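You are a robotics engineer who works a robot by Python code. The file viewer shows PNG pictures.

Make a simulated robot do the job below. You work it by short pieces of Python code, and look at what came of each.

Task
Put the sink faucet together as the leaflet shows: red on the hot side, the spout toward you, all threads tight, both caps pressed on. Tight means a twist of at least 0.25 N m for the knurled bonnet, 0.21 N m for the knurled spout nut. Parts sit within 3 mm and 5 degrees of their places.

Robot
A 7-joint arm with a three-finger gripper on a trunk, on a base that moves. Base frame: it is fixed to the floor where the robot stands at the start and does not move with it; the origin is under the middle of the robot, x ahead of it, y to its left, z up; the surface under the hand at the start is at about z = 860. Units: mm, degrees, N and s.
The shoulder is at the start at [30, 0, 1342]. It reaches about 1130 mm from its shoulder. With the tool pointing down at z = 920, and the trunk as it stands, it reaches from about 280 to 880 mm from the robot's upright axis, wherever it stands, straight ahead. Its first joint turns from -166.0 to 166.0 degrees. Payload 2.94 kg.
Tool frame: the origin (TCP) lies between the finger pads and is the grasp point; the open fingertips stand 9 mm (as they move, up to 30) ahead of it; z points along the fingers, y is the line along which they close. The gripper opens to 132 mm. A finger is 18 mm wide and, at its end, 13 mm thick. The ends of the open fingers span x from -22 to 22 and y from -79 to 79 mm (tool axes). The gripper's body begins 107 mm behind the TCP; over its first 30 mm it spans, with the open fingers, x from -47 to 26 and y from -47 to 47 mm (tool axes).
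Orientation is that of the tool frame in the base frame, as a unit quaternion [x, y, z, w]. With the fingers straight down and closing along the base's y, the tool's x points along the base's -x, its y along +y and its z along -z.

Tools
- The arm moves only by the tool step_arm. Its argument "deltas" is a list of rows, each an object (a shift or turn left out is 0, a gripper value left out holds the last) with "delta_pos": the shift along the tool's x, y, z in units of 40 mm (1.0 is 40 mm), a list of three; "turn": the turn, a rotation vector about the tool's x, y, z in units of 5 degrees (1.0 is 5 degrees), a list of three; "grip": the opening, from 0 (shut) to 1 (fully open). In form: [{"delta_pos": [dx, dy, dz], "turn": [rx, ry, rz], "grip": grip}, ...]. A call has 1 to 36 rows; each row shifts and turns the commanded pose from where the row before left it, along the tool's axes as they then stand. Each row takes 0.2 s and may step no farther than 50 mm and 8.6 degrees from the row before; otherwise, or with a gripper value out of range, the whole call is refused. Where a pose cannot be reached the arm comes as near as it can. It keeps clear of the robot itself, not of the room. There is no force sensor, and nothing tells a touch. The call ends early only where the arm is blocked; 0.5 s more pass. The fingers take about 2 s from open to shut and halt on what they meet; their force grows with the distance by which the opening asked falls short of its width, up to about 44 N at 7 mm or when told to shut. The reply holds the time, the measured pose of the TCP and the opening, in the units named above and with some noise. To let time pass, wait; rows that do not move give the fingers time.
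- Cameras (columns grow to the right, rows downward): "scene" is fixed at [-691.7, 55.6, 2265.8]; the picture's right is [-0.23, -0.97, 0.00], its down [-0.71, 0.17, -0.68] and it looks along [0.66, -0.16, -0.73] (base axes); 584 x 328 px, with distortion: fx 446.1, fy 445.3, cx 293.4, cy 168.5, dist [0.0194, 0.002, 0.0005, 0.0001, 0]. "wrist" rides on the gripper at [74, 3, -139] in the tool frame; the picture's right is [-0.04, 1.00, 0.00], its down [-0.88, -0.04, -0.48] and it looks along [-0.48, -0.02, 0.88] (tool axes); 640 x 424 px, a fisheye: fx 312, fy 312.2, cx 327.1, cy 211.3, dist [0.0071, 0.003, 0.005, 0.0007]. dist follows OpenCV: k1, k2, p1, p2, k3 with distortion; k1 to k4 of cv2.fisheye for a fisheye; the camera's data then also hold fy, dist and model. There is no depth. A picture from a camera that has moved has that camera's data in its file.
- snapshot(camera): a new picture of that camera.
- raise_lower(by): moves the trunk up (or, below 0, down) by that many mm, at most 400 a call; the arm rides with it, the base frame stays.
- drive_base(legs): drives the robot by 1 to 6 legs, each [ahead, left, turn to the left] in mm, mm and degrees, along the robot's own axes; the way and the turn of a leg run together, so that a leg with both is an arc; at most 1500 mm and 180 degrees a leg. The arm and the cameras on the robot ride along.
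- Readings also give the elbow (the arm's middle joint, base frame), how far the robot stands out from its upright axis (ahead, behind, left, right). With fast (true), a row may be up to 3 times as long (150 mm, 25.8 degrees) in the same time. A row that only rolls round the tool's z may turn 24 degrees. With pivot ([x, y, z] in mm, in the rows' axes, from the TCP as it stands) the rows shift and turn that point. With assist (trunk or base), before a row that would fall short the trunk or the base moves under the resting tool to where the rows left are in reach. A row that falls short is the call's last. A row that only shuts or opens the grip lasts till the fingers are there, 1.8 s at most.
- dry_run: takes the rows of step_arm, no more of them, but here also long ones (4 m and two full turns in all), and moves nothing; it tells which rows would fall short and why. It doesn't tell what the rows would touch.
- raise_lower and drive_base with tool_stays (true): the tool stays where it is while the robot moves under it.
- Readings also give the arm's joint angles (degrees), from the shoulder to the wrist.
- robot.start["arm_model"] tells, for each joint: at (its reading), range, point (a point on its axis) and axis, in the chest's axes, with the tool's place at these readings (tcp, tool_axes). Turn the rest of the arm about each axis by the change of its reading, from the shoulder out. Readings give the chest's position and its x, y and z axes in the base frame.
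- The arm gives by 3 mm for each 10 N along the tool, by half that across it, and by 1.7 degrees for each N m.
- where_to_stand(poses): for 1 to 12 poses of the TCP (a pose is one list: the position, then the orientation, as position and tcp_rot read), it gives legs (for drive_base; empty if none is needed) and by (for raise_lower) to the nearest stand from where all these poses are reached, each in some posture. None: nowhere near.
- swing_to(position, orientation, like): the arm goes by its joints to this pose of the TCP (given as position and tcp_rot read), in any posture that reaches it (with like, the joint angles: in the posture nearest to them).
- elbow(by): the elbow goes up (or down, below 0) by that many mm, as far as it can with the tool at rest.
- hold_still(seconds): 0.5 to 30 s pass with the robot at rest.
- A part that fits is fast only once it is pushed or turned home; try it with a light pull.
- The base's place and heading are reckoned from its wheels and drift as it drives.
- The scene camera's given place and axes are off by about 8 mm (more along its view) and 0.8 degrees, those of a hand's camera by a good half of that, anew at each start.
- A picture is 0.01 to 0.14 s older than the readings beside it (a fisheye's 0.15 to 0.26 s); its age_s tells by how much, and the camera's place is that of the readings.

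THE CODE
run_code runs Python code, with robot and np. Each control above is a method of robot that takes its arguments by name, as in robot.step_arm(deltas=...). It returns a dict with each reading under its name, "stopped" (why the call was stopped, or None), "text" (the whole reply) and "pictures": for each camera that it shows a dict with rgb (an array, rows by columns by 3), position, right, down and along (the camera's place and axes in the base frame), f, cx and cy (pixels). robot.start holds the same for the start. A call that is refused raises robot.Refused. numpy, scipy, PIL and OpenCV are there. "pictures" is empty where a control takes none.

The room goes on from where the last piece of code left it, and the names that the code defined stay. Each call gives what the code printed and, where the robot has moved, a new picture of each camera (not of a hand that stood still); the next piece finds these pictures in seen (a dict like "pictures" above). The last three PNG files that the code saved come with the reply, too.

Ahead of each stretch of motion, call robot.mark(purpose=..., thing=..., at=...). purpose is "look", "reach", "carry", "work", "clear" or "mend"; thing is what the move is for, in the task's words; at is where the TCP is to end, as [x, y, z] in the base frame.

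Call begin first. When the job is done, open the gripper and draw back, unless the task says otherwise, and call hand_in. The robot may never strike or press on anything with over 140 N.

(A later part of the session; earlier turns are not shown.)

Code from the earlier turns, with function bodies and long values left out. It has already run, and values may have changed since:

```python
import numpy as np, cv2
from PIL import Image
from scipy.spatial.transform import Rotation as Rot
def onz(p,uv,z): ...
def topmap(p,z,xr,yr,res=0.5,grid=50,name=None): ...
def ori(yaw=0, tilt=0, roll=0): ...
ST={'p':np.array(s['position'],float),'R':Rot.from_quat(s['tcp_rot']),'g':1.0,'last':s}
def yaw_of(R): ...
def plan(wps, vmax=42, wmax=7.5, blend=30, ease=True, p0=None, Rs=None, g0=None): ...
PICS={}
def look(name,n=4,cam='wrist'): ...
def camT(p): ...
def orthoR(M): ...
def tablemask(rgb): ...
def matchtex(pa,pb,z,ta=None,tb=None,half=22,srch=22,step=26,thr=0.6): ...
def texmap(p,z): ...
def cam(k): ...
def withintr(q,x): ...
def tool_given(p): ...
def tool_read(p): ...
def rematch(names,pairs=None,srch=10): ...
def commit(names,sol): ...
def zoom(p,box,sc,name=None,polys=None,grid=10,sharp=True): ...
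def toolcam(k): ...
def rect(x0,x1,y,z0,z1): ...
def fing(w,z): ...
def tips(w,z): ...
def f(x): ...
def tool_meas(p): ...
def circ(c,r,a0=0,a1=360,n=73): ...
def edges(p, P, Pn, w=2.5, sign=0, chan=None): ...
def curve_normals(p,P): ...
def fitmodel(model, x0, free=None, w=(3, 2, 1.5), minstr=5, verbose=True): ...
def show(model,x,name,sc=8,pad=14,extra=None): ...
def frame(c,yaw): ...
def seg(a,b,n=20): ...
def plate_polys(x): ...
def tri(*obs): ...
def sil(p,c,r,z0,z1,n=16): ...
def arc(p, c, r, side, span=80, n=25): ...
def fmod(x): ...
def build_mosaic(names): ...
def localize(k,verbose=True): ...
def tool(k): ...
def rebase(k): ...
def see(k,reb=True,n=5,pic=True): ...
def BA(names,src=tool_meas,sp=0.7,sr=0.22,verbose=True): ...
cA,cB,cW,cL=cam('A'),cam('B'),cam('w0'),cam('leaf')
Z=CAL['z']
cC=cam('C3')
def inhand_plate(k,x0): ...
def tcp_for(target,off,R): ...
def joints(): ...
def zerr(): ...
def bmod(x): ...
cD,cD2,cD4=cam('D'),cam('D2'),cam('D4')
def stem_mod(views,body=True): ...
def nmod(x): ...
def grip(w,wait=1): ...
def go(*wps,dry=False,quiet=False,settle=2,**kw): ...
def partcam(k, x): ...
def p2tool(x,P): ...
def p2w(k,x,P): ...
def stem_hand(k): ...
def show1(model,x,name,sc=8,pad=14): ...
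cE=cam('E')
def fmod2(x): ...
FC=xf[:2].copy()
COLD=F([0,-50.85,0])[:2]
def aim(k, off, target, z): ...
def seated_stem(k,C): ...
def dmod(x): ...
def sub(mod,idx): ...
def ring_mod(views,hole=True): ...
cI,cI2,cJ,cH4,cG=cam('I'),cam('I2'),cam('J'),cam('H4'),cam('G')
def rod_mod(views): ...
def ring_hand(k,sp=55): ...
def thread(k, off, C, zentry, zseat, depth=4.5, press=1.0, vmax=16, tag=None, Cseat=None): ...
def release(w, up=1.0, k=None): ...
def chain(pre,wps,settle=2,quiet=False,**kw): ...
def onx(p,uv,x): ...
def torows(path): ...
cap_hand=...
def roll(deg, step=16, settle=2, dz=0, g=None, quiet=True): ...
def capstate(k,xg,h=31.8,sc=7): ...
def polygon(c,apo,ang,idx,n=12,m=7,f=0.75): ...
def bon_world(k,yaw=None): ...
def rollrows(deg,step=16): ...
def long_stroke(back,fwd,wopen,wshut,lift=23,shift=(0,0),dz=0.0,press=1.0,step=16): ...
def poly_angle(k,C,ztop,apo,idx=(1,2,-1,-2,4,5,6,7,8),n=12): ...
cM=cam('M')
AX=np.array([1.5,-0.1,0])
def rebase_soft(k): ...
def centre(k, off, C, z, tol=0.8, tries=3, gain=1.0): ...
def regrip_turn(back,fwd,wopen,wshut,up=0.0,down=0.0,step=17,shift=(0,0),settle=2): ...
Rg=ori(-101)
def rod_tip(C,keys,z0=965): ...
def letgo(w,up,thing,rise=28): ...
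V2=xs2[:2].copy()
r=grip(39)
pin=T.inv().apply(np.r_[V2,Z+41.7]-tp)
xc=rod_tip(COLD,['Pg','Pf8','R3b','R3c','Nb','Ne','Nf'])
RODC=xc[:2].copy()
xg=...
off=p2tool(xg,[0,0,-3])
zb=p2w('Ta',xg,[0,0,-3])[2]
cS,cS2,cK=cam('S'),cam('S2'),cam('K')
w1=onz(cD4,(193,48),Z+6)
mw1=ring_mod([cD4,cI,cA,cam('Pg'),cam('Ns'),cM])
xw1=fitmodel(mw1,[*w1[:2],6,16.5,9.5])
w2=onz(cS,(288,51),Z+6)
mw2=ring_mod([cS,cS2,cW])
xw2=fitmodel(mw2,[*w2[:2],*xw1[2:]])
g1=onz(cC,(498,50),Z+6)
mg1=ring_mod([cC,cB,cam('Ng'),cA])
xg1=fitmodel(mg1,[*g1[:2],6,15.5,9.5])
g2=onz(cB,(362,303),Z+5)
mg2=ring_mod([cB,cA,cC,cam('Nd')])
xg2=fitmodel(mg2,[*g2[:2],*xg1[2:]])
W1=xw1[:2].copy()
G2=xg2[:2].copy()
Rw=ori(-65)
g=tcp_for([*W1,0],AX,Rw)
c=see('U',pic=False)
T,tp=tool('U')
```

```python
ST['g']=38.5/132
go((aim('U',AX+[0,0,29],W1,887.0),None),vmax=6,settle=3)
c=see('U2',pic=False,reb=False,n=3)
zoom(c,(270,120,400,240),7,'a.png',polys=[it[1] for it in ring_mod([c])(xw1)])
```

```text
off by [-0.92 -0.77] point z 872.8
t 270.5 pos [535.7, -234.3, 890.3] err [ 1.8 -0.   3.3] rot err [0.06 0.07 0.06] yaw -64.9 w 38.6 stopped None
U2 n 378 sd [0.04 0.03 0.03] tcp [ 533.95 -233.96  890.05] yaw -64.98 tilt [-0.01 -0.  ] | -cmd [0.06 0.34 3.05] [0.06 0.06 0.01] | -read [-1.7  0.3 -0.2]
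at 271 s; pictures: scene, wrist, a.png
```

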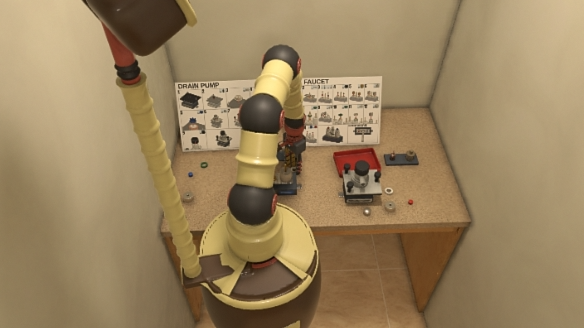

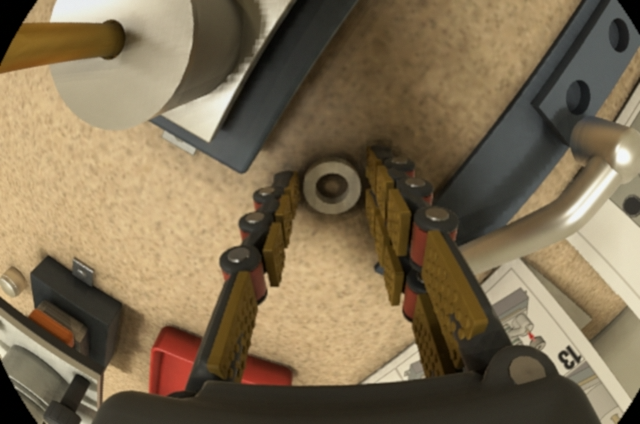

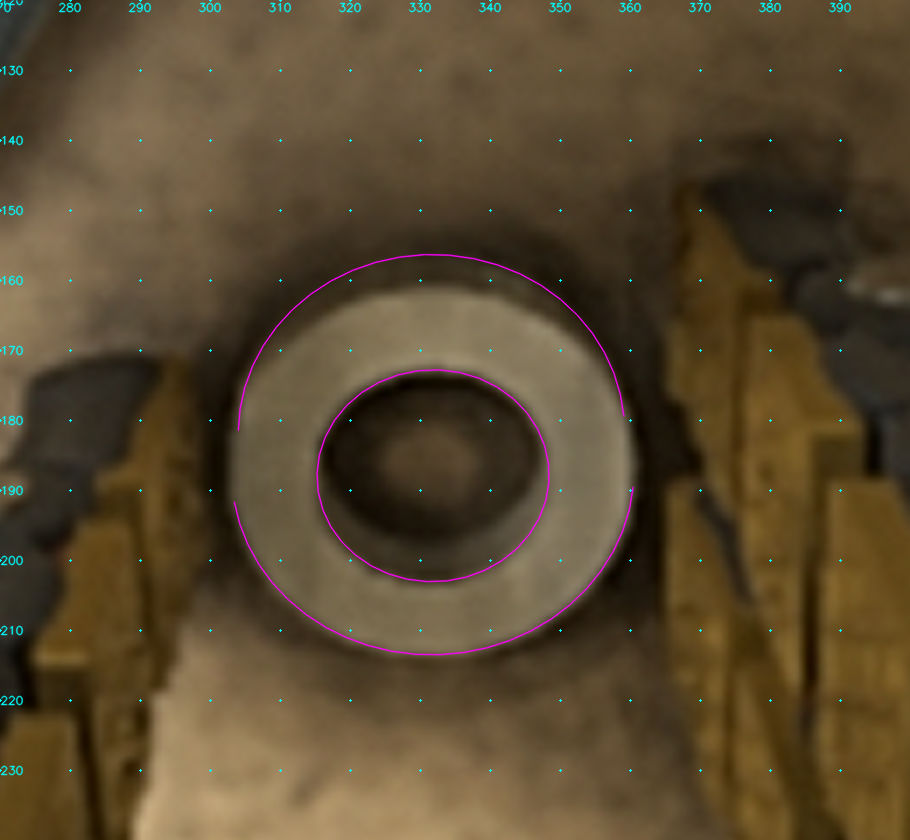

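```python
_plan=plan
def plan(wps,**kw):
    # as before, but each change of the opening is asked for in one step, at the start of its leg
    path=_plan(wps,**kw);g0=ST['g'] if kw.get('g0') is None else kw['g0']
    G=[g0]+[w[2]/132. for w in wps if len(w)>2 and w[2] is not None];G=[g for i,g in enumerate(G) if i==0 or abs(g-G[i-1])>1e-9]
    out=[];j=0
    for p,R,g in path:
        while j+1<len(G) and (g-G[j])*np.sign(G[j+1]-G[j])>1e-9: j+=1
        out.append((p,R,G[j]))
    return out
go((ST['p']+[0,0,3.3],None),settle=0,quiet=True)
r=grip(25)
look('U3',3);localize('U3');T,tp=tool('U3');pin=T.inv().apply(np.r_[W1,Z+7.8]-tp);print(pin)
if 28<r['width']<34:
    Rp=ori(-101);g=tcp_for([*FC,0],np.r_[pin[0],0.3,0],Rp)
    robot.mark(purpose='carry',thing='white washer',at=[g[0],g[1],951])
    go((ST['p']+[0,0,150],None),([g[0],g[1],1052],Rp),([g[0],g[1],1022],None),blend=18)
    c=see('V',pic=False)
    def ring_hand(k,sp=55):
        def mod(x):
            c=partcam(k,x);h,ro,ri=x[5:8]   # origin: centre of the top face
            return [(c,arc(c,[0,0,0],ro,1,sp)),(c,arc(c,[0,0,0],ro,-1,sp)),(c,arc(c,[0,0,0],ri,-1,90,21)),(c,circ([0,0,0],ri,55,90,7)),(c,circ([0,0,0],ri,-90,-55,7))]
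        return mod
    xg=fitmodel(ring_hand('V'),[pin[0],0.3,pin[2],0,0,7.8,16,9.3],free=[0,1,6,7]);show1(ring_hand('V'),xg,'a.png',sc=10)
    off=p2tool(xg,[0,0,-7.8]);aim('V',off,FC,0)
```

```text
t 273.3 pos [536.0, -231.8, 890.8] err [2.1 2.5 0.5] rot err [0.03 0.22 0.15] yaw -64.8 w 30.9 stopped None
U3 n 374 sd [0.03 0.03 0.03] tcp [ 534.   -232.87  890.9 ] yaw -64.98 tilt [0.07 0.12] | -cmd [0.1  1.42 0.6 ] [0.13 0.18 0.01] | -read [-2.  -1.1  0.1]
[ 0.1635 -0.744  22.8433]
t 276.9 pos [463.6, -127.9, 1021.0] err [ 2.1  0.9 -1. ] rot err [0.09 0.07 0.29] yaw -100.7 w 30.9 stopped None
V n 562 sd [0.07 0.06 0.05] tcp [ 461.29 -127.7  1021.87] yaw -100.74 tilt [0.04 0.05] | -cmd [-0.23  1.09 -0.13] [0.04 0.05 0.26] | -read [-2.3  0.2  0.9]
fit [ 1.26  0.16 22.84  0.    0.    7.8  16.92  8.31] n 74 mad px 0.27
off by [-0.19  2.21] point z 991.2
at 277 s; pictures: scene, wrist, a.png
```

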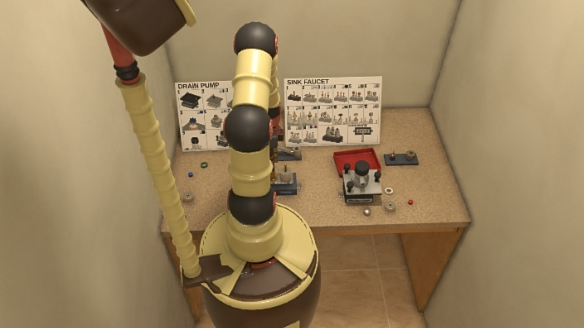

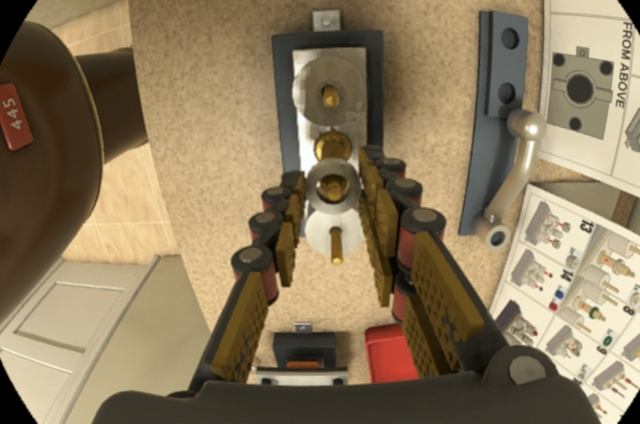

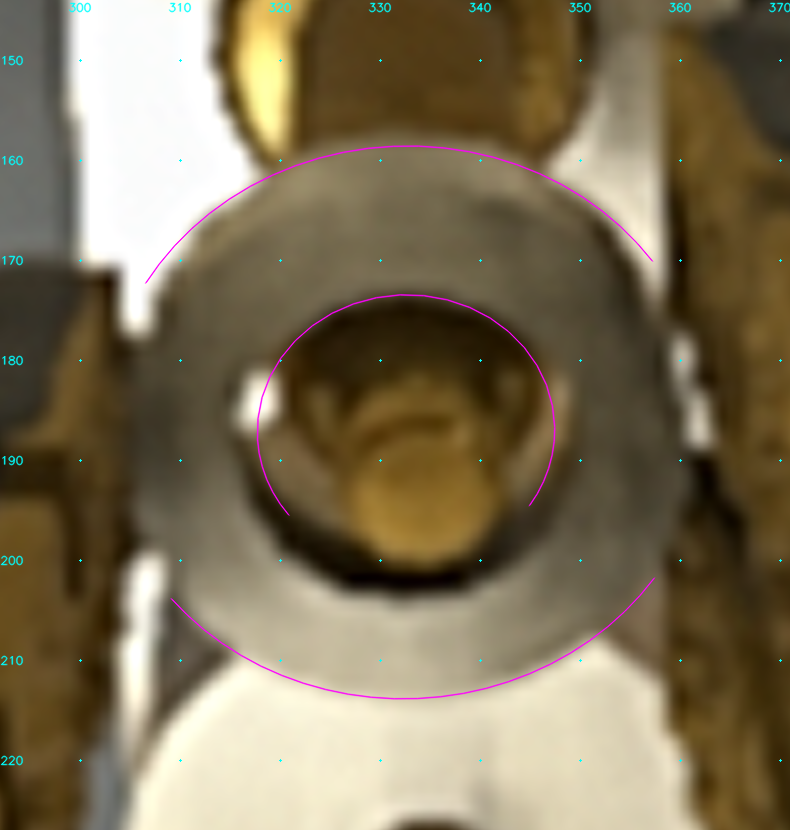

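```python
def ring_hand(k,sp=50):
    def mod(x):
        c=partcam(k,x);h,ro,ri=x[5:8]   # origin: centre of the top face
        return [(c,arc(c,[0,0,0],ro,1,sp)),(c,arc(c,[0,0,-h],ro,-1,sp)),(c,circ([0,0,0],ri,n=49))]
    return mod
ims=[]
for k in ('U3','V'):
    xg=fitmodel(ring_hand(k),[pin[0],0.3,pin[2],0,0,7.8,16,9.25],free=[0,1],w=(1.5,1.2),minstr=3);ims.append(show1(ring_hand(k),xg,None,sc=10))
H=max(i.shape[0] for i in ims);Image.fromarray(np.concatenate([np.pad(i,((0,H-i.shape[0]),(0,4),(0,0))) for i in ims],1)).save('a.png')
off=p2tool(xg,[0,0,-7.8]);aim('V',off,FC,0)
def post_mod(keys):
    def mod(x):
        o=[]
        for k,z0,z1 in keys:
            cc=cam(k);o+=[(cc,P) for P in sil(cc,x[:2],x[2],z0,z1)]
        return o
    return mod
mp=post_mod([('Pg',930,982),('Pd',930,982),('Nf',930,982),('Nd',930,982),('Pc',930,982),('I',930,975),('R3b',945,982),('D4',945,980)])
xpo=fitmodel(mp,[*FC,8.7],w=(2,1.5));show(mp,xpo,'b.png')
```

```text
fit [ 0.07  0.29 22.84  0.    0.    7.8  16.    9.25] n 90 mad px 0.16
fit [ 0.15  0.15 22.84  0.    0.    7.8  16.    9.25] n 92 mad px 0.20
off by [-0.41  1.13] point z 991.2
fit [ 461.83 -128.81    8.77] n 234 mad px 0.32
at 277 s; pictures: a.png, b.png
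```

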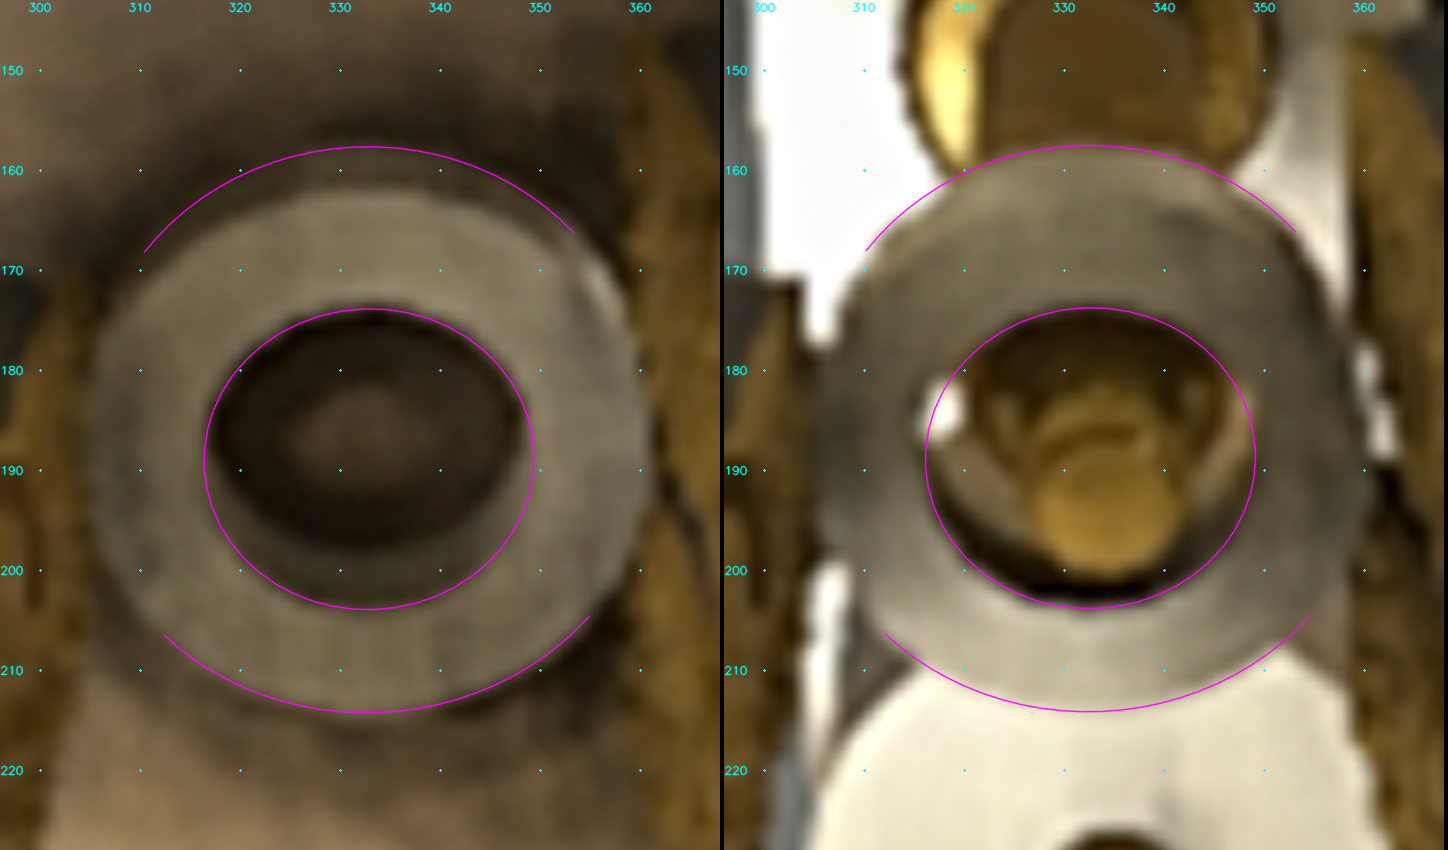

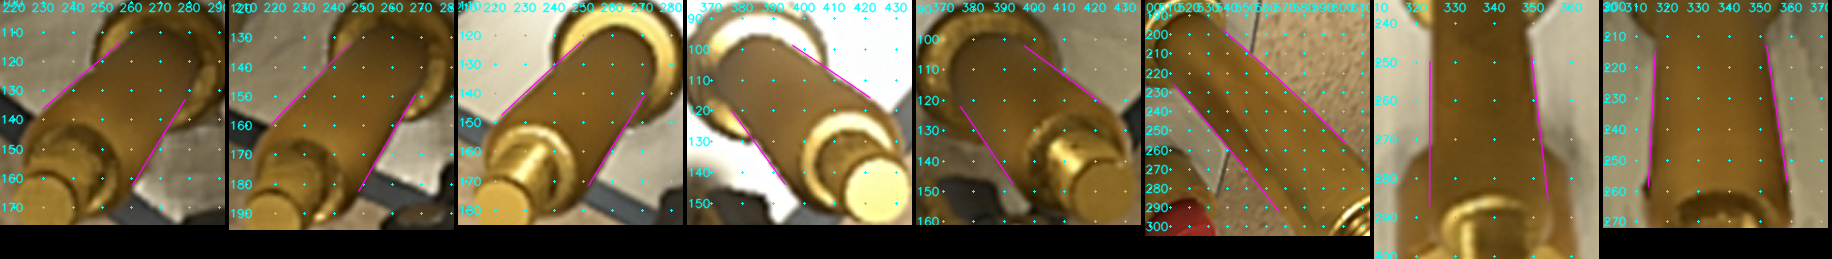

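```python
POST=xpo[:2].copy()
k,e=centre('V',off,POST,988.5,tol=0.7,tries=3,gain=0.85)
if e<1.0:
    ok=thread(k,off,POST,985.5,920.6,depth=5,press=1.5,tag='V3')
    k='V3b' if ok else 'V3a'
    x=fitmodel(ring_hand(k),xg,free=[0,1],w=(1.5,1.2),minstr=3)
    zoom(cam(k),(280,130,390,250),7,'a.png')
```

```text
off by [-0.39  1.26] point z 991.2
V+ n 562 sd [0.07 0.06 0.05] tcp [ 462.15 -129.76 1019.58] yaw -100.75 tilt [0.07 0.07] | -cmd [ 0.52 -1.    0.44] [ 0.02  0.02 -0.01] | -read [-1.7  0.3 -0.3]
off by [ 0.45 -0.8 ] point z 988.9
V++ n 558 sd [0.07 0.06 0.05] tcp [ 462.53 -128.68 1019.19] yaw -100.74 tilt [0.02 0.05] | -cmd [ 1.29 -0.59  0.79] [-0.03  0.   -0.  ] | -read [-1.4 -1.9 -0. ]
off by [0.84 0.26] point z 988.5
V+++ n 555 sd [0.07 0.06 0.05] tcp [ 461.5  -128.36 1018.06] yaw -100.75 tilt [0.03 0.03] | -cmd [ 0.98 -0.05  0.3 ] [-0.01 -0.02 -0.01] | -read [-1.1 -0.7  0.3]
left 0.61
off by [-0.17  0.58] point z 987.4
V3a n 554 sd [0.06 0.05 0.05] tcp [ 461.81 -129.43 1011.45] yaw -100.75 tilt [0.03 0.05] | -cmd [ 1.11 -0.54  0.6 ] [-0.02 -0.   -0.01] | -read [-1.1 -0.6 -0.2]
off by [ 0.13 -0.49] point z 980.8
V3b n 512 sd [0.05 0.04 0.04] tcp [ 461.84 -129.27  952.45] yaw -100.77 tilt [-0.   -0.01] | -cmd [ 1.27 -0.87  3.31] [-0.05 -0.06 -0.03] | -read [-2.6 -0.1 -0.5]
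off by [ 0.19 -0.34] point z 921.8
fit [ 0.33  0.2  22.84  0.    0.    7.8  16.    9.25] n 63 mad px 0.34
at 282 s; pictures: scene, wrist, a.png
```

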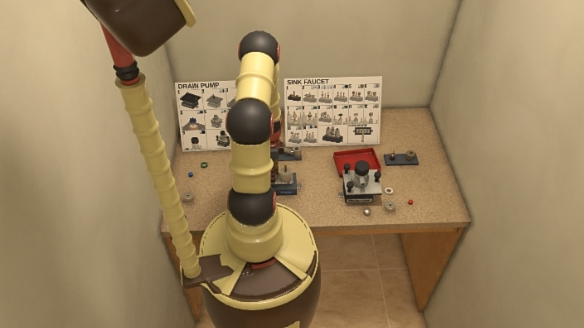

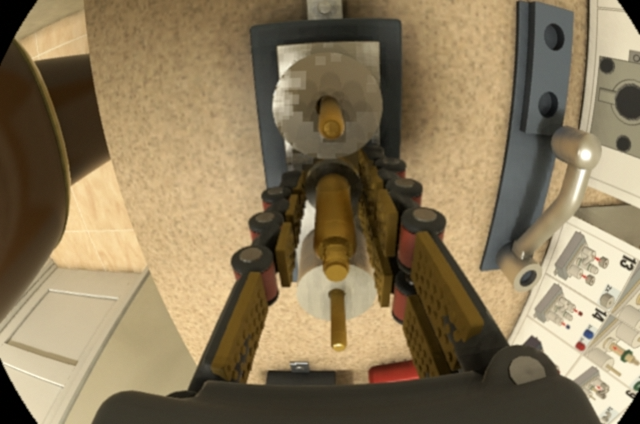

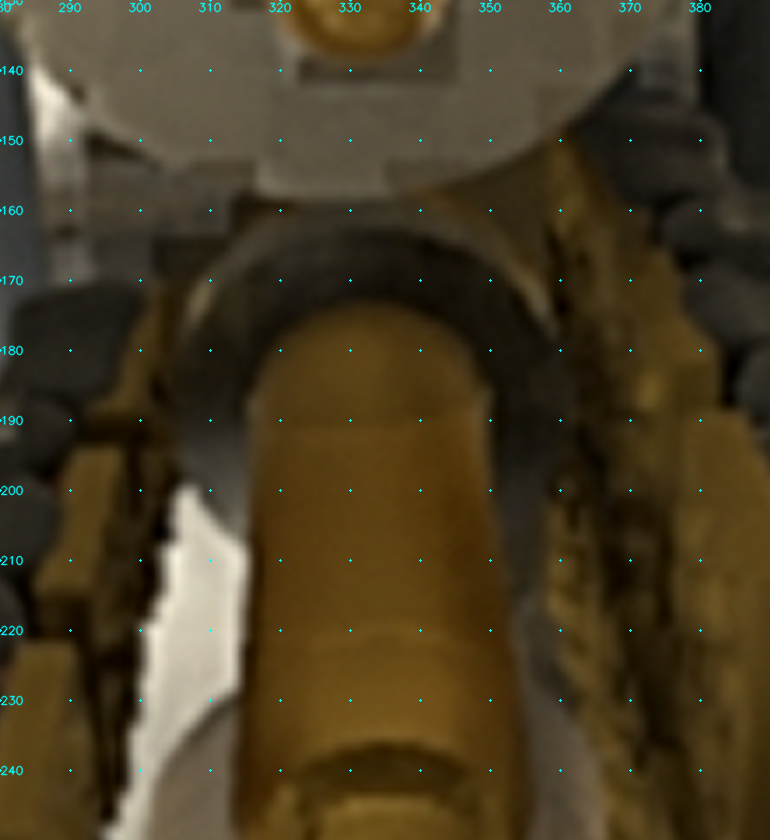

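```python
for k in ('w0','A','B','C','E','K','M','O','Q','S','U','V','Nd','Pg'):
    rd=PICS[k]['read'];p=rd['position'];so=rd['stands out']
    print(k,'yaw %.0f w %.0f az %.0f'%(yaw_of(Rot.from_quat(rd['tcp_rot'])),rd['width'],-rd['joint angles'][0]),'ahead %.0f left %.0f right %.0f'%(so[0]-p[0],so[2]-p[1],so[3]+p[1]),so,'j6',rd['joint angles'][5])
a=topmap(cB,Z,(300,760),(100,340),0.5);b=topmap(cK,Z,(300,760),(100,340),0.5);c_=topmap(cC,Z,(300,760),(100,340),0.5)
Image.fromarray(np.concatenate([a,c_,b],1)).save('a.png')
```

```text
w0 yaw -0 w 132 az -48 ahead 66 left 648 right 88 [438.0, 270.0, 270.0, 466.0] j6 50.5
A yaw -11 w 132 az -20 ahead 64 left 442 right 98 [554.0, 270.0, 270.0, 270.0] j6 26.0
B yaw -11 w 84 az 19 ahead 60 left 126 right 414 [515.0, 270.0, 270.0, 270.0] j6 14.6
C yaw -11 w 62 az 18 ahead 53 left 134 right 406 [501.0, 270.0, 270.0, 270.0] j6 5.1
E yaw 70 w 32 az -6 ahead 57 left 333 right 207 [709.0, 270.0, 270.0, 270.0] j6 29.6
K yaw 72 w 30 az 6 ahead 56 left 201 right 339 [711.0, 270.0, 270.0, 270.0] j6 27.9
M yaw 120 w 49 az -35 ahead 64 left 582 right 89 [542.0, 270.0, 270.0, 401.0] j6 21.4
O yaw -58 w 48 az -60 ahead 61 left 962 right 64 [483.0, 270.0, 270.0, 756.0] j6 53.3
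Q yaw -101 w 58 az -50 ahead 63 left 615 right 66 [390.0, 270.0, 270.0, 411.0] j6 15.5
S yaw -101 w 58 az -64 ahead 60 left 932 right 65 [407.0, 270.0, 270.0, 727.0] j6 44.7
U yaw -65 w 57 az -25 ahead 63 left 505 right 58 [597.0, 270.0, 270.0, 293.0] j6 22.0
V yaw -101 w 31 az -16 ahead 60 left 398 right 142 [524.0, 270.0, 270.0, 270.0] j6 22.5
Nd yaw 122 w 37 az -10 ahead 56 left 348 right 192 [529.0, 270.0, 270.0, 270.0] j6 15.9
Pg yaw -147 w 36 az -23 ahead 89 left 449 right 91 [543.0, 270.0, 270.0, 270.0] j6 18.2
at 282 s; pictures: a.png
```

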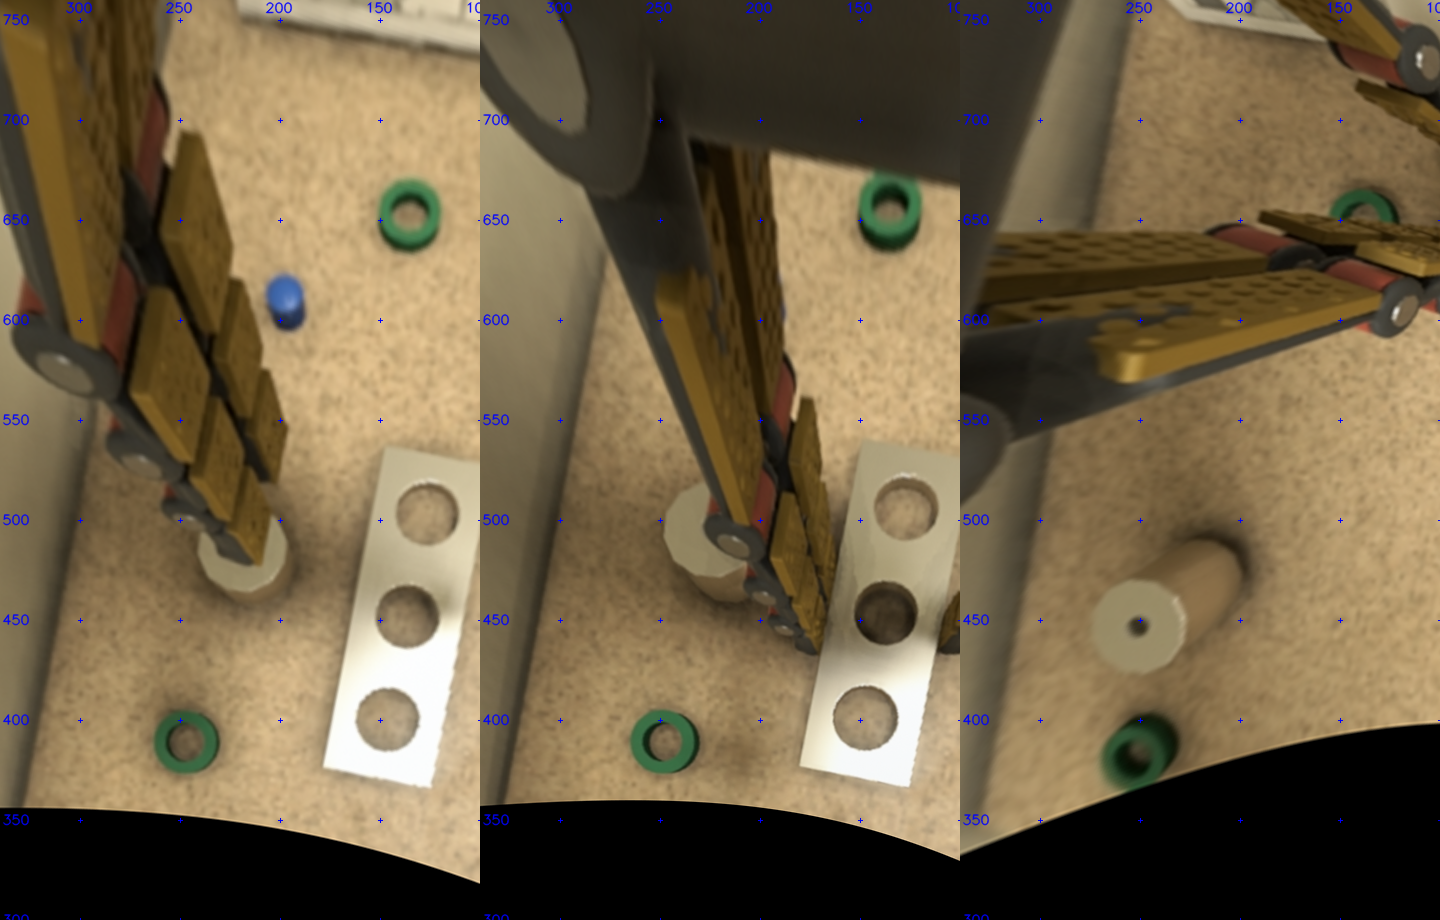

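```python
ST['p']=ST['p']+[1.0,-0.7,0.5]
letgo(39,2.5,'white washer',rise=45)
g=tcp_for([*G2,0],AX,Rp)
robot.mark(purpose='reach',thing='green O-ring',at=[g[0],g[1],890.5])
go((ST['p']+[0,0,50],None),([560,0,1046],None,43),([g[0],g[1],985],Rp),([g[0],g[1],902],Rp),blend=25)
c=see('W',pic=False)
xg2=fitmodel(ring_mod([c]),[*G2,5.6,15.4,9.5],free=[0,1,3,4]);xg2=fitmodel(ring_mod([c,cB,cC]),xg2);G2=xg2[:2].copy()
T,tp=tool('W');print('ring in tool',T.inv().apply(np.r_[G2,Z+5.6]-tp))
zoom(c,(270,120,400,240),7,'a.png',polys=[it[1] for it in ring_mod([c])(xg2)]);joints()
```

```text
t 288.1 pos [650.6, 134.3, 901.6] err [ 1.8 -0.  -0.4] rot err [-0.25 -0.06 -0.2 ] yaw -101.2 w 43.0 stopped None
W n 629 sd [0.02 0.03 0.03] tcp [648.26 135.02 901.94] yaw -101.24 tilt [-0.11 -0.09] | -cmd [-0.52  0.71 -0.06] [-0.11 -0.09 -0.24] | -read [-2.3  0.7  0.3]
fit [648.82 135.76   5.6   15.44   9.47] n 81 mad px 0.19
fit [648.88 135.7    5.43  15.37   9.43] n 235 mad px 0.21
ring in tool [ 0.8401  0.3998 36.0888]
   j [-12.2, 43.1, 35.9, 70.1, -0.2, 30.4, 113.6] chest [7.4, 3.4, 1343.4] [0.0059, 0.0021, 1.0]
at 288 s; pictures: scene, wrist, a.png
```

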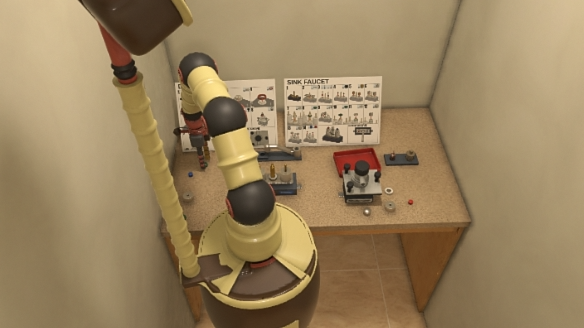

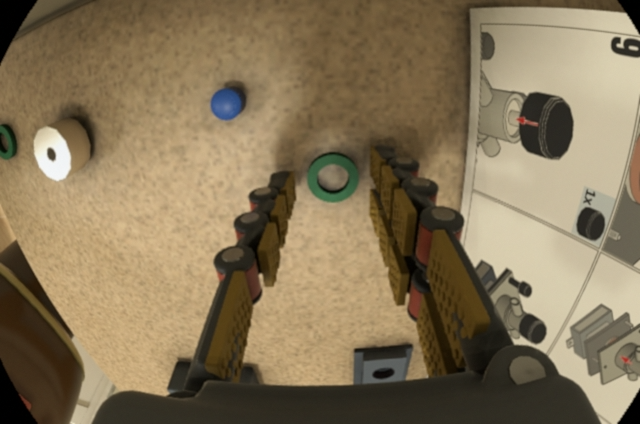

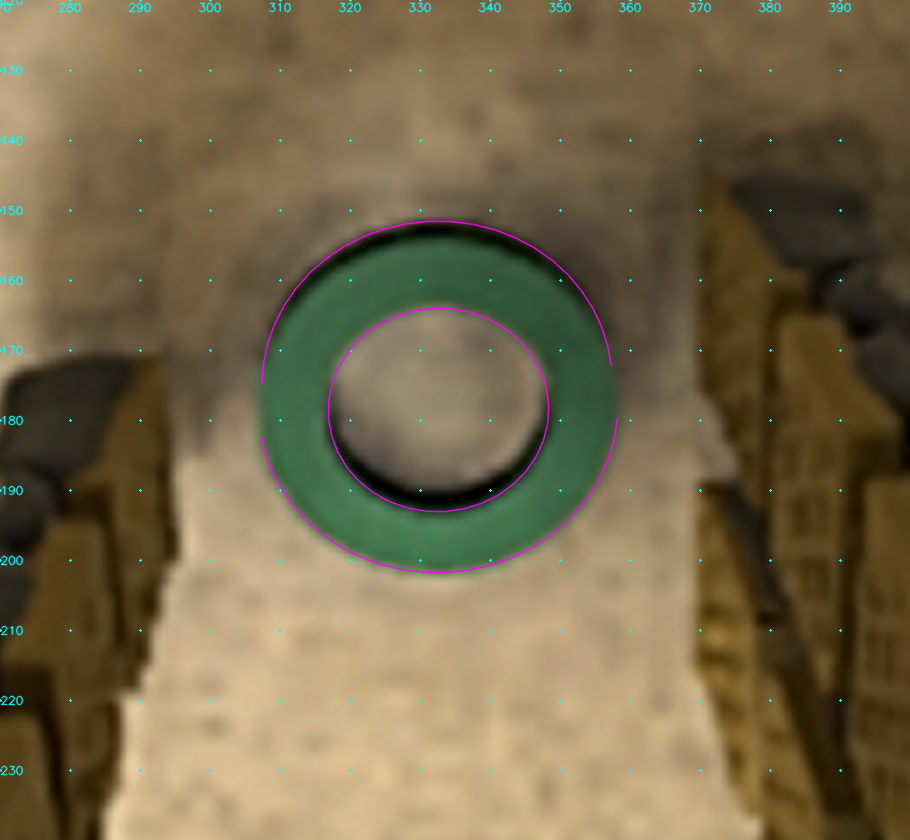

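```python
def pick_flat(k,C,h,wshut,wmin,wmax,xoff=0.7,z=890.0,gain=0.6):
    T,tp=tool(k);e=np.array(C)-(T.apply([xoff,0.2,29])+tp)[:2];print('pick off by',(-e).round(2))
    go((np.r_[ST['p'][:2]+(gain if np.linalg.norm(e)<2 else 0.85)*e,ST['p'][2]+z-tp[2]],None),settle=0,quiet=True,vmax=12)
    r=grip(wshut)
    look(k+'2',3);localize(k+'2');T,tp=tool(k+'2');pin=T.inv().apply(np.r_[C,Z+h]-tp);print('in hand',pin.round(2))
    assert wmin<r['width']<wmax
    return pin
pin=pick_flat('W',G2,5.5,24,27,33)
g=tcp_for([*POST,0],np.r_[pin[0],0.3,0],Rp)
robot.mark(purpose='carry',thing='green O-ring',at=[g[0],g[1],960])
go((ST['p']+[-8,-12,70],None),([520,-30,1052],None),([g[0],g[1],1052],Rp),([g[0],g[1],1035],None),blend=22)
c=see('X',pic=False)
xg=fitmodel(ring_hand('X'),[pin[0],0.3,pin[2],0,0,5.5,15.4,9.45],free=[0,1],w=(2,1.2),minstr=3);show1(ring_hand('X'),xg,'a.png',sc=10)
off=p2tool(xg,[0,0,-5.5]);aim('X',off,POST,0)
```

```text
pick off by [-0.23 -0.09]
t 290.7 pos [650.1, 136.2, 889.2] err [ 1.7  1.1 -0.8] rot err [-0.2   0.28 -0.05] yaw -101.3 w 30.2 stopped None
W2 n 600 sd [0.02 0.02 0.03] tcp [648.91 133.66 890.21] yaw -101.30 tilt [-0.2   0.06] | -cmd [ 0.5  -1.41  0.21] [-0.09  0.15 -0.06] | -read [-1.2 -2.5  1. ]
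in hand [ 2.08 -0.42 24.45]
t 294.6 pos [463.3, -131.8, 1033.3] err [ 2.2 -1.  -1.7] rot err [-0.16  0.02  0.29] yaw -100.7 w 30.2 stopped None
X n 573 sd [0.07 0.07 0.06] tcp [ 461.97 -132.35 1034.57] yaw -100.85 tilt [-0.22 -0.01] | -cmd [ 0.83 -1.56 -0.43] [-0.22 -0.01  0.15] | -read [-1.3 -0.6  1.3]
fit [ 1.92  0.09 24.45  0.    0.    5.5  15.4   9.45] n 76 mad px 0.20
off by [ 0.59 -1.79] point z 1004.6
at 295 s; pictures: scene, wrist, a.png
```

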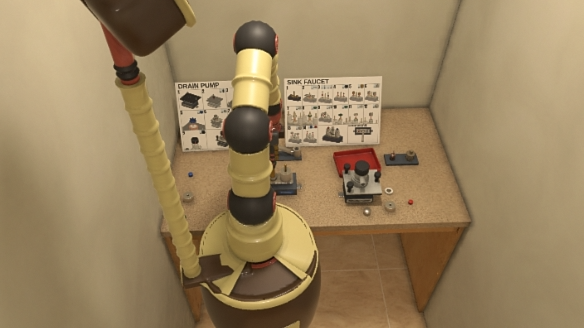

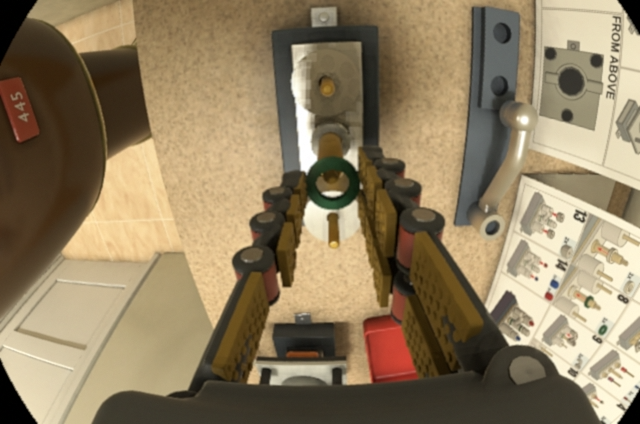

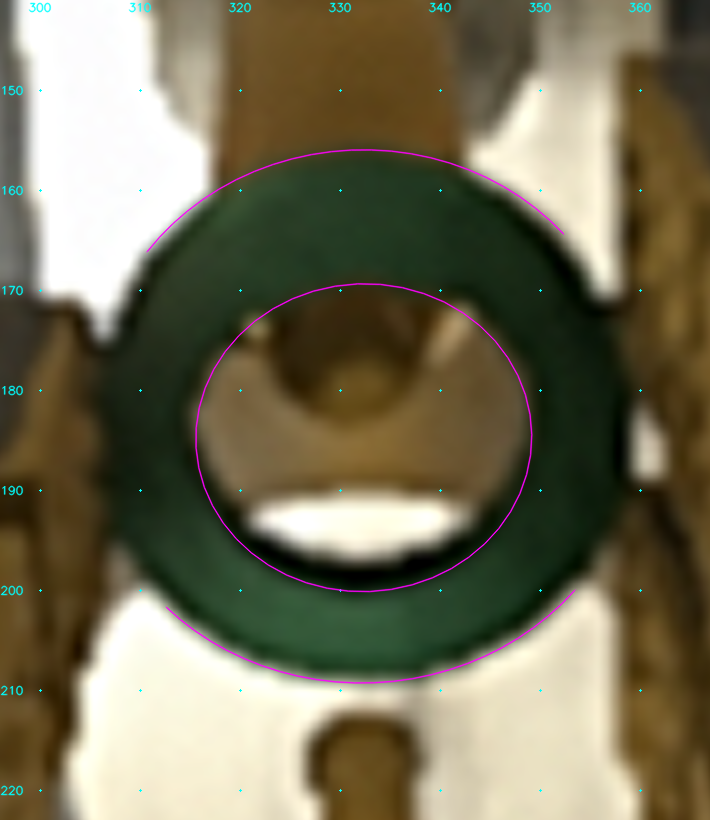

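```python
k,e=centre('X',off,POST,988.5,tol=0.75,tries=3,gain=0.7)
if e<1.0:
    ok=thread(k,off,POST,985.5,929.6,depth=5,press=1.2,tag='X3')
    k='X3b' if ok else 'X3a'
    x=fitmodel(ring_hand(k),xg,free=[0,1],w=(1.5,1.2),minstr=3)
    zoom(cam(k),(280,130,390,250),6,'a.png')
cU,cU3,cV3=cam('U'),cam('U3'),cam('V3b')
def hub_mod(x):
    o=[];c=x[:2];zt,ro,ri,z0=x[2:6]
    for cc in (cD4,cI,cA,cV3,cam('Pg'),cM,cam('X')):
        o+=[(cc,circ([c[0],c[1],zt],ri,n=37)),(cc,circ([c[0],c[1],zt],ro,130,390,37))]
    for cc in (cD4,cI,cA,cV3): o+=[(cc,arc(cc,[c[0],c[1],z0],ro,-1,45,13))]
    return o
xhub=fitmodel(hub_mod,[615,-262.8,905.4,16,9.5,866]);show(hub_mod,xhub,'b.png',pad=6)
```

```text
off by [ 0.59 -1.79] point z 1004.6
X+ n 561 sd [0.07 0.06 0.05] tcp [ 461.71 -130.76 1018.14] yaw -100.83 tilt [-0.2   0.03] | -cmd [ 0.15  0.34 -0.31] [0.01 0.04 0.02] | -read [-1.1  0.1  0.5]
left 0.36
off by [ 0.31 -0.19] point z 988.2
X3a n 557 sd [0.06 0.06 0.05] tcp [ 462.13 -130.82 1010.86] yaw -100.84 tilt [-0.21  0.04] | -cmd [0.89 0.09 0.1 ] [0.   0.04 0.01] | -read [-0.6 -1.7 -0. ]
off by [ 0.73 -0.26] point z 980.9
X3b n 524 sd [0.05 0.04 0.04] tcp [ 461.23 -130.48  959.8 ] yaw -100.82 tilt [-0.19 -0.01] | -cmd [0.72 0.17 1.54] [ 0.02 -0.    0.03] | -read [-2.4  0.9  1.5]
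off by [-0.14  0.09] point z 929.8
fit [ 1.85  0.26 24.45  0.    0.    5.5  15.4   9.45] n 69 mad px 0.26
fit [ 614.26 -262.58  907.12   15.95    9.16  868.27] n 542 mad px 0.28
at 298 s; pictures: scene, wrist, a.png, b.png
```

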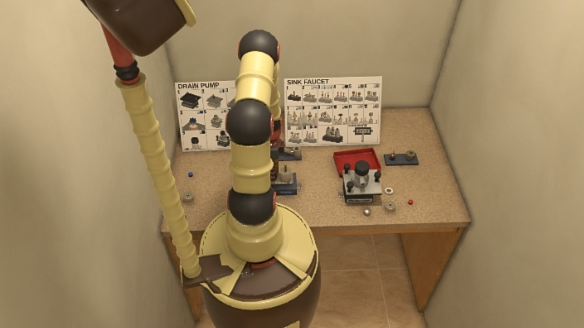

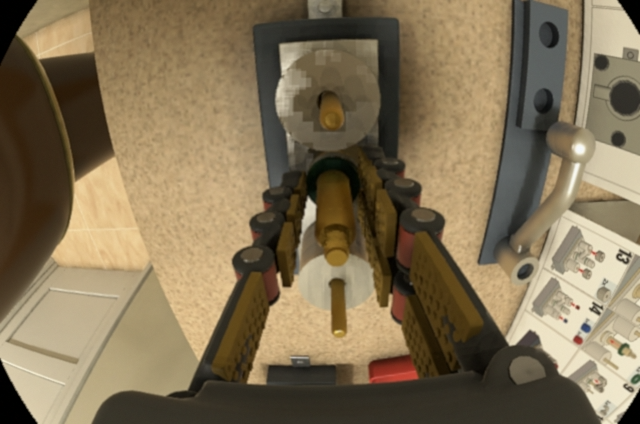

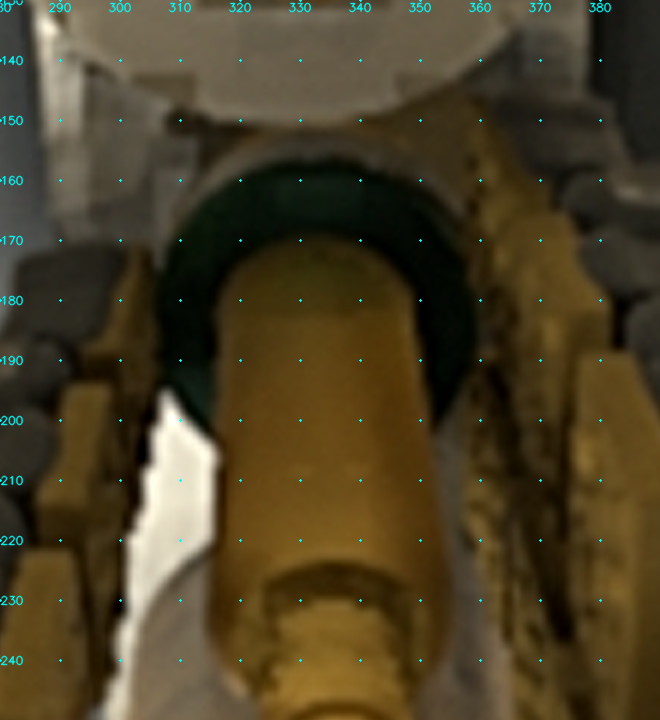

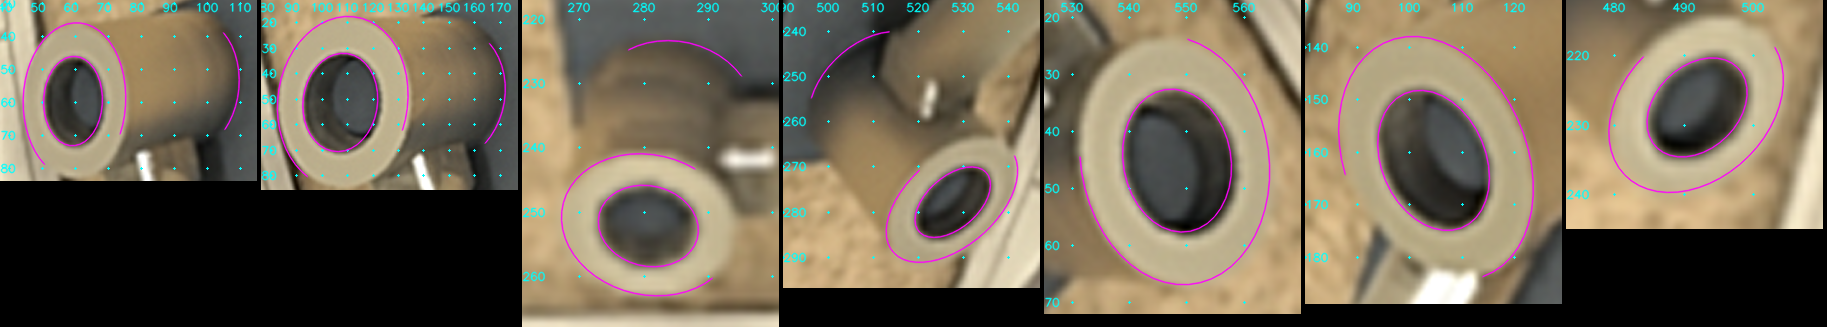

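```python
def tubesil(p,a,b,r,n=14,f0=0.1,f1=0.9):
    a=np.array(a,float);b=np.array(b,float);u=(b-a)/np.linalg.norm(b-a);d=p['position']-a;d=d-(d@u)*u;D=np.linalg.norm(d);d/=D;v=np.cross(u,d)
    ca=r/D;sa=np.sqrt(1-ca*ca)
    return [seg(a+(b-a)*f0,a+(b-a)*f1,n)+r*(ca*d+s_*sa*v) for s_ in(-1,1)]
def ballsil(p,C,r,a0=-110,a1=110,ref=None,n=25):
    C=np.array(C,float);d=C-p['position'];d/=np.linalg.norm(d);u=np.array(ref,float);u=u-(u@d)*d;u/=np.linalg.norm(u);v=np.cross(d,u)
    a=np.radians(np.linspace(a0,a1,n));return C+r*(np.outer(np.cos(a),u)+np.outer(np.sin(a),v))
SV=[cD4,cI,cA,cV3,cam('X'),cam('Jb'),cam('Lb'),cam('Ns'),cG,cE]
def sp_mod(x):
    F=frame([xhub[0],xhub[1],0],x[0]);z1,z2,r,z3,z4,r2,sn,zn,rn=x[1:10];o=[]
    for cc in SV[:8]:
        o+=[(cc,P) for P in tubesil(cc,F([30,0,z1]),F([80,0,z2]),r)]+[(cc,P) for P in tubesil(cc,F([92,0,z3]),F([112,0,z4]),r2,n=6)]
    for cc in SV: o+=[(cc,ballsil(cc,F([sn,0,zn]),rn,-45,45,F([1,0,0.7])-F([0,0,0])))]
    return o
xsp=fitmodel(sp_mod,[79.7,893,919,11.5,922,924,11.5,125.5,924.4,14.3],w=(4,3,2,1.5));
show(lambda x:[it for it in sp_mod(x) if any(it[0] is c for c in SV[:4])],xsp,'a.png',pad=25)
```

```text
code94:4: RuntimeWarning: invalid value encountered in sqrt
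  ca=r/D;sa=np.sqrt(1-ca*ca)
fit [ 79.36 891.85 920.92   9.54 921.94 922.54  11.06 126.23 925.06  13.93] n 513 mad px 0.36
at 298 s; pictures: a.png
```

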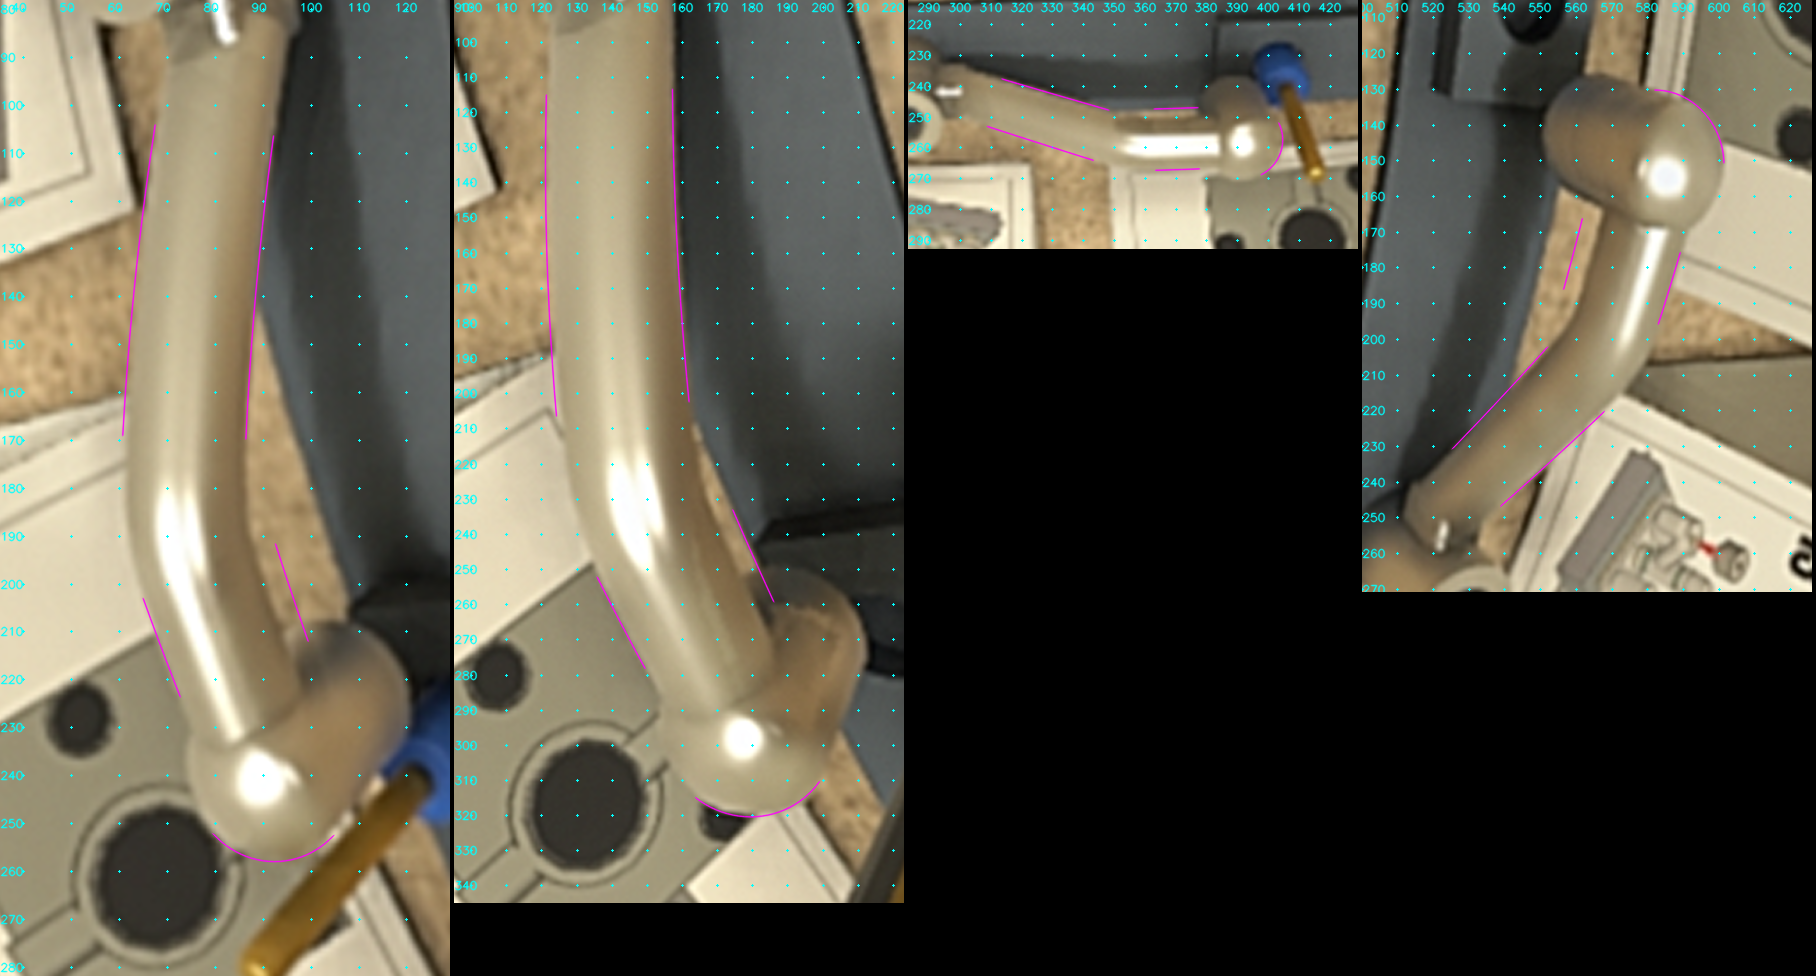

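```python
ST['p']=ST['p']+[0.6,0.1,0.2]
letgo(38,1.5,'green O-ring',rise=40)
SA=xsp[0];Fs=frame([xhub[0],xhub[1],0],SA);Rs_=ori(SA-180);gs=Fs([58,0,0]);g=tcp_for(gs,AX,Rs_)
robot.mark(purpose='reach',thing='spout',at=[g[0],g[1],923])
go((ST['p']+[0,0,46],None),([g[0],g[1],1030],Rs_,33),([g[0],g[1],955],Rs_),blend=22)
c=see('Y',pic=False)
T,tp=tool('Y');print('grip point in tool',T.inv().apply(np.r_[gs[:2],909]-tp))
def spout_polys(c,f):
    return [f(circ([0,0,907.1],9.3)),f(circ([0,0,907.1],16))]+tubesil(c,f([30,0,891.9]),f([80,0,921]),9.5)+[ballsil(c,f([126.2,0,925]),14,-180,180,[1,0,0.1],49)]
zoom(c,(270,10,400,290),3.6,'a.png',polys=spout_polys(c,Fs));joints()
```

```text
t 302.6 pos [626.5, -207.2, 955.3] err [ 1.7 -0.1  0.3] rot err [ 0.31 -0.19 -0.07] yaw -100.7 w 33.1 stopped None
Y n 429 sd [0.03 0.05 0.05] tcp [ 623.99 -207.58  954.46] yaw -100.77 tilt [ 0.41 -0.02] | -cmd [-0.8  -0.51 -0.54] [ 0.41 -0.02 -0.12] | -read [-2.5 -0.4 -0.8]
grip point in tool [ 1.829   0.6371 45.4769]
   j [19.3, 37.2, 35.5, 73.8, 0.6, 33.3, 80.9] chest [7.7, -2.0, 1343.2] [0.0055, -0.0009, 1.0]
at 303 s; pictures: scene, wrist, a.png
```

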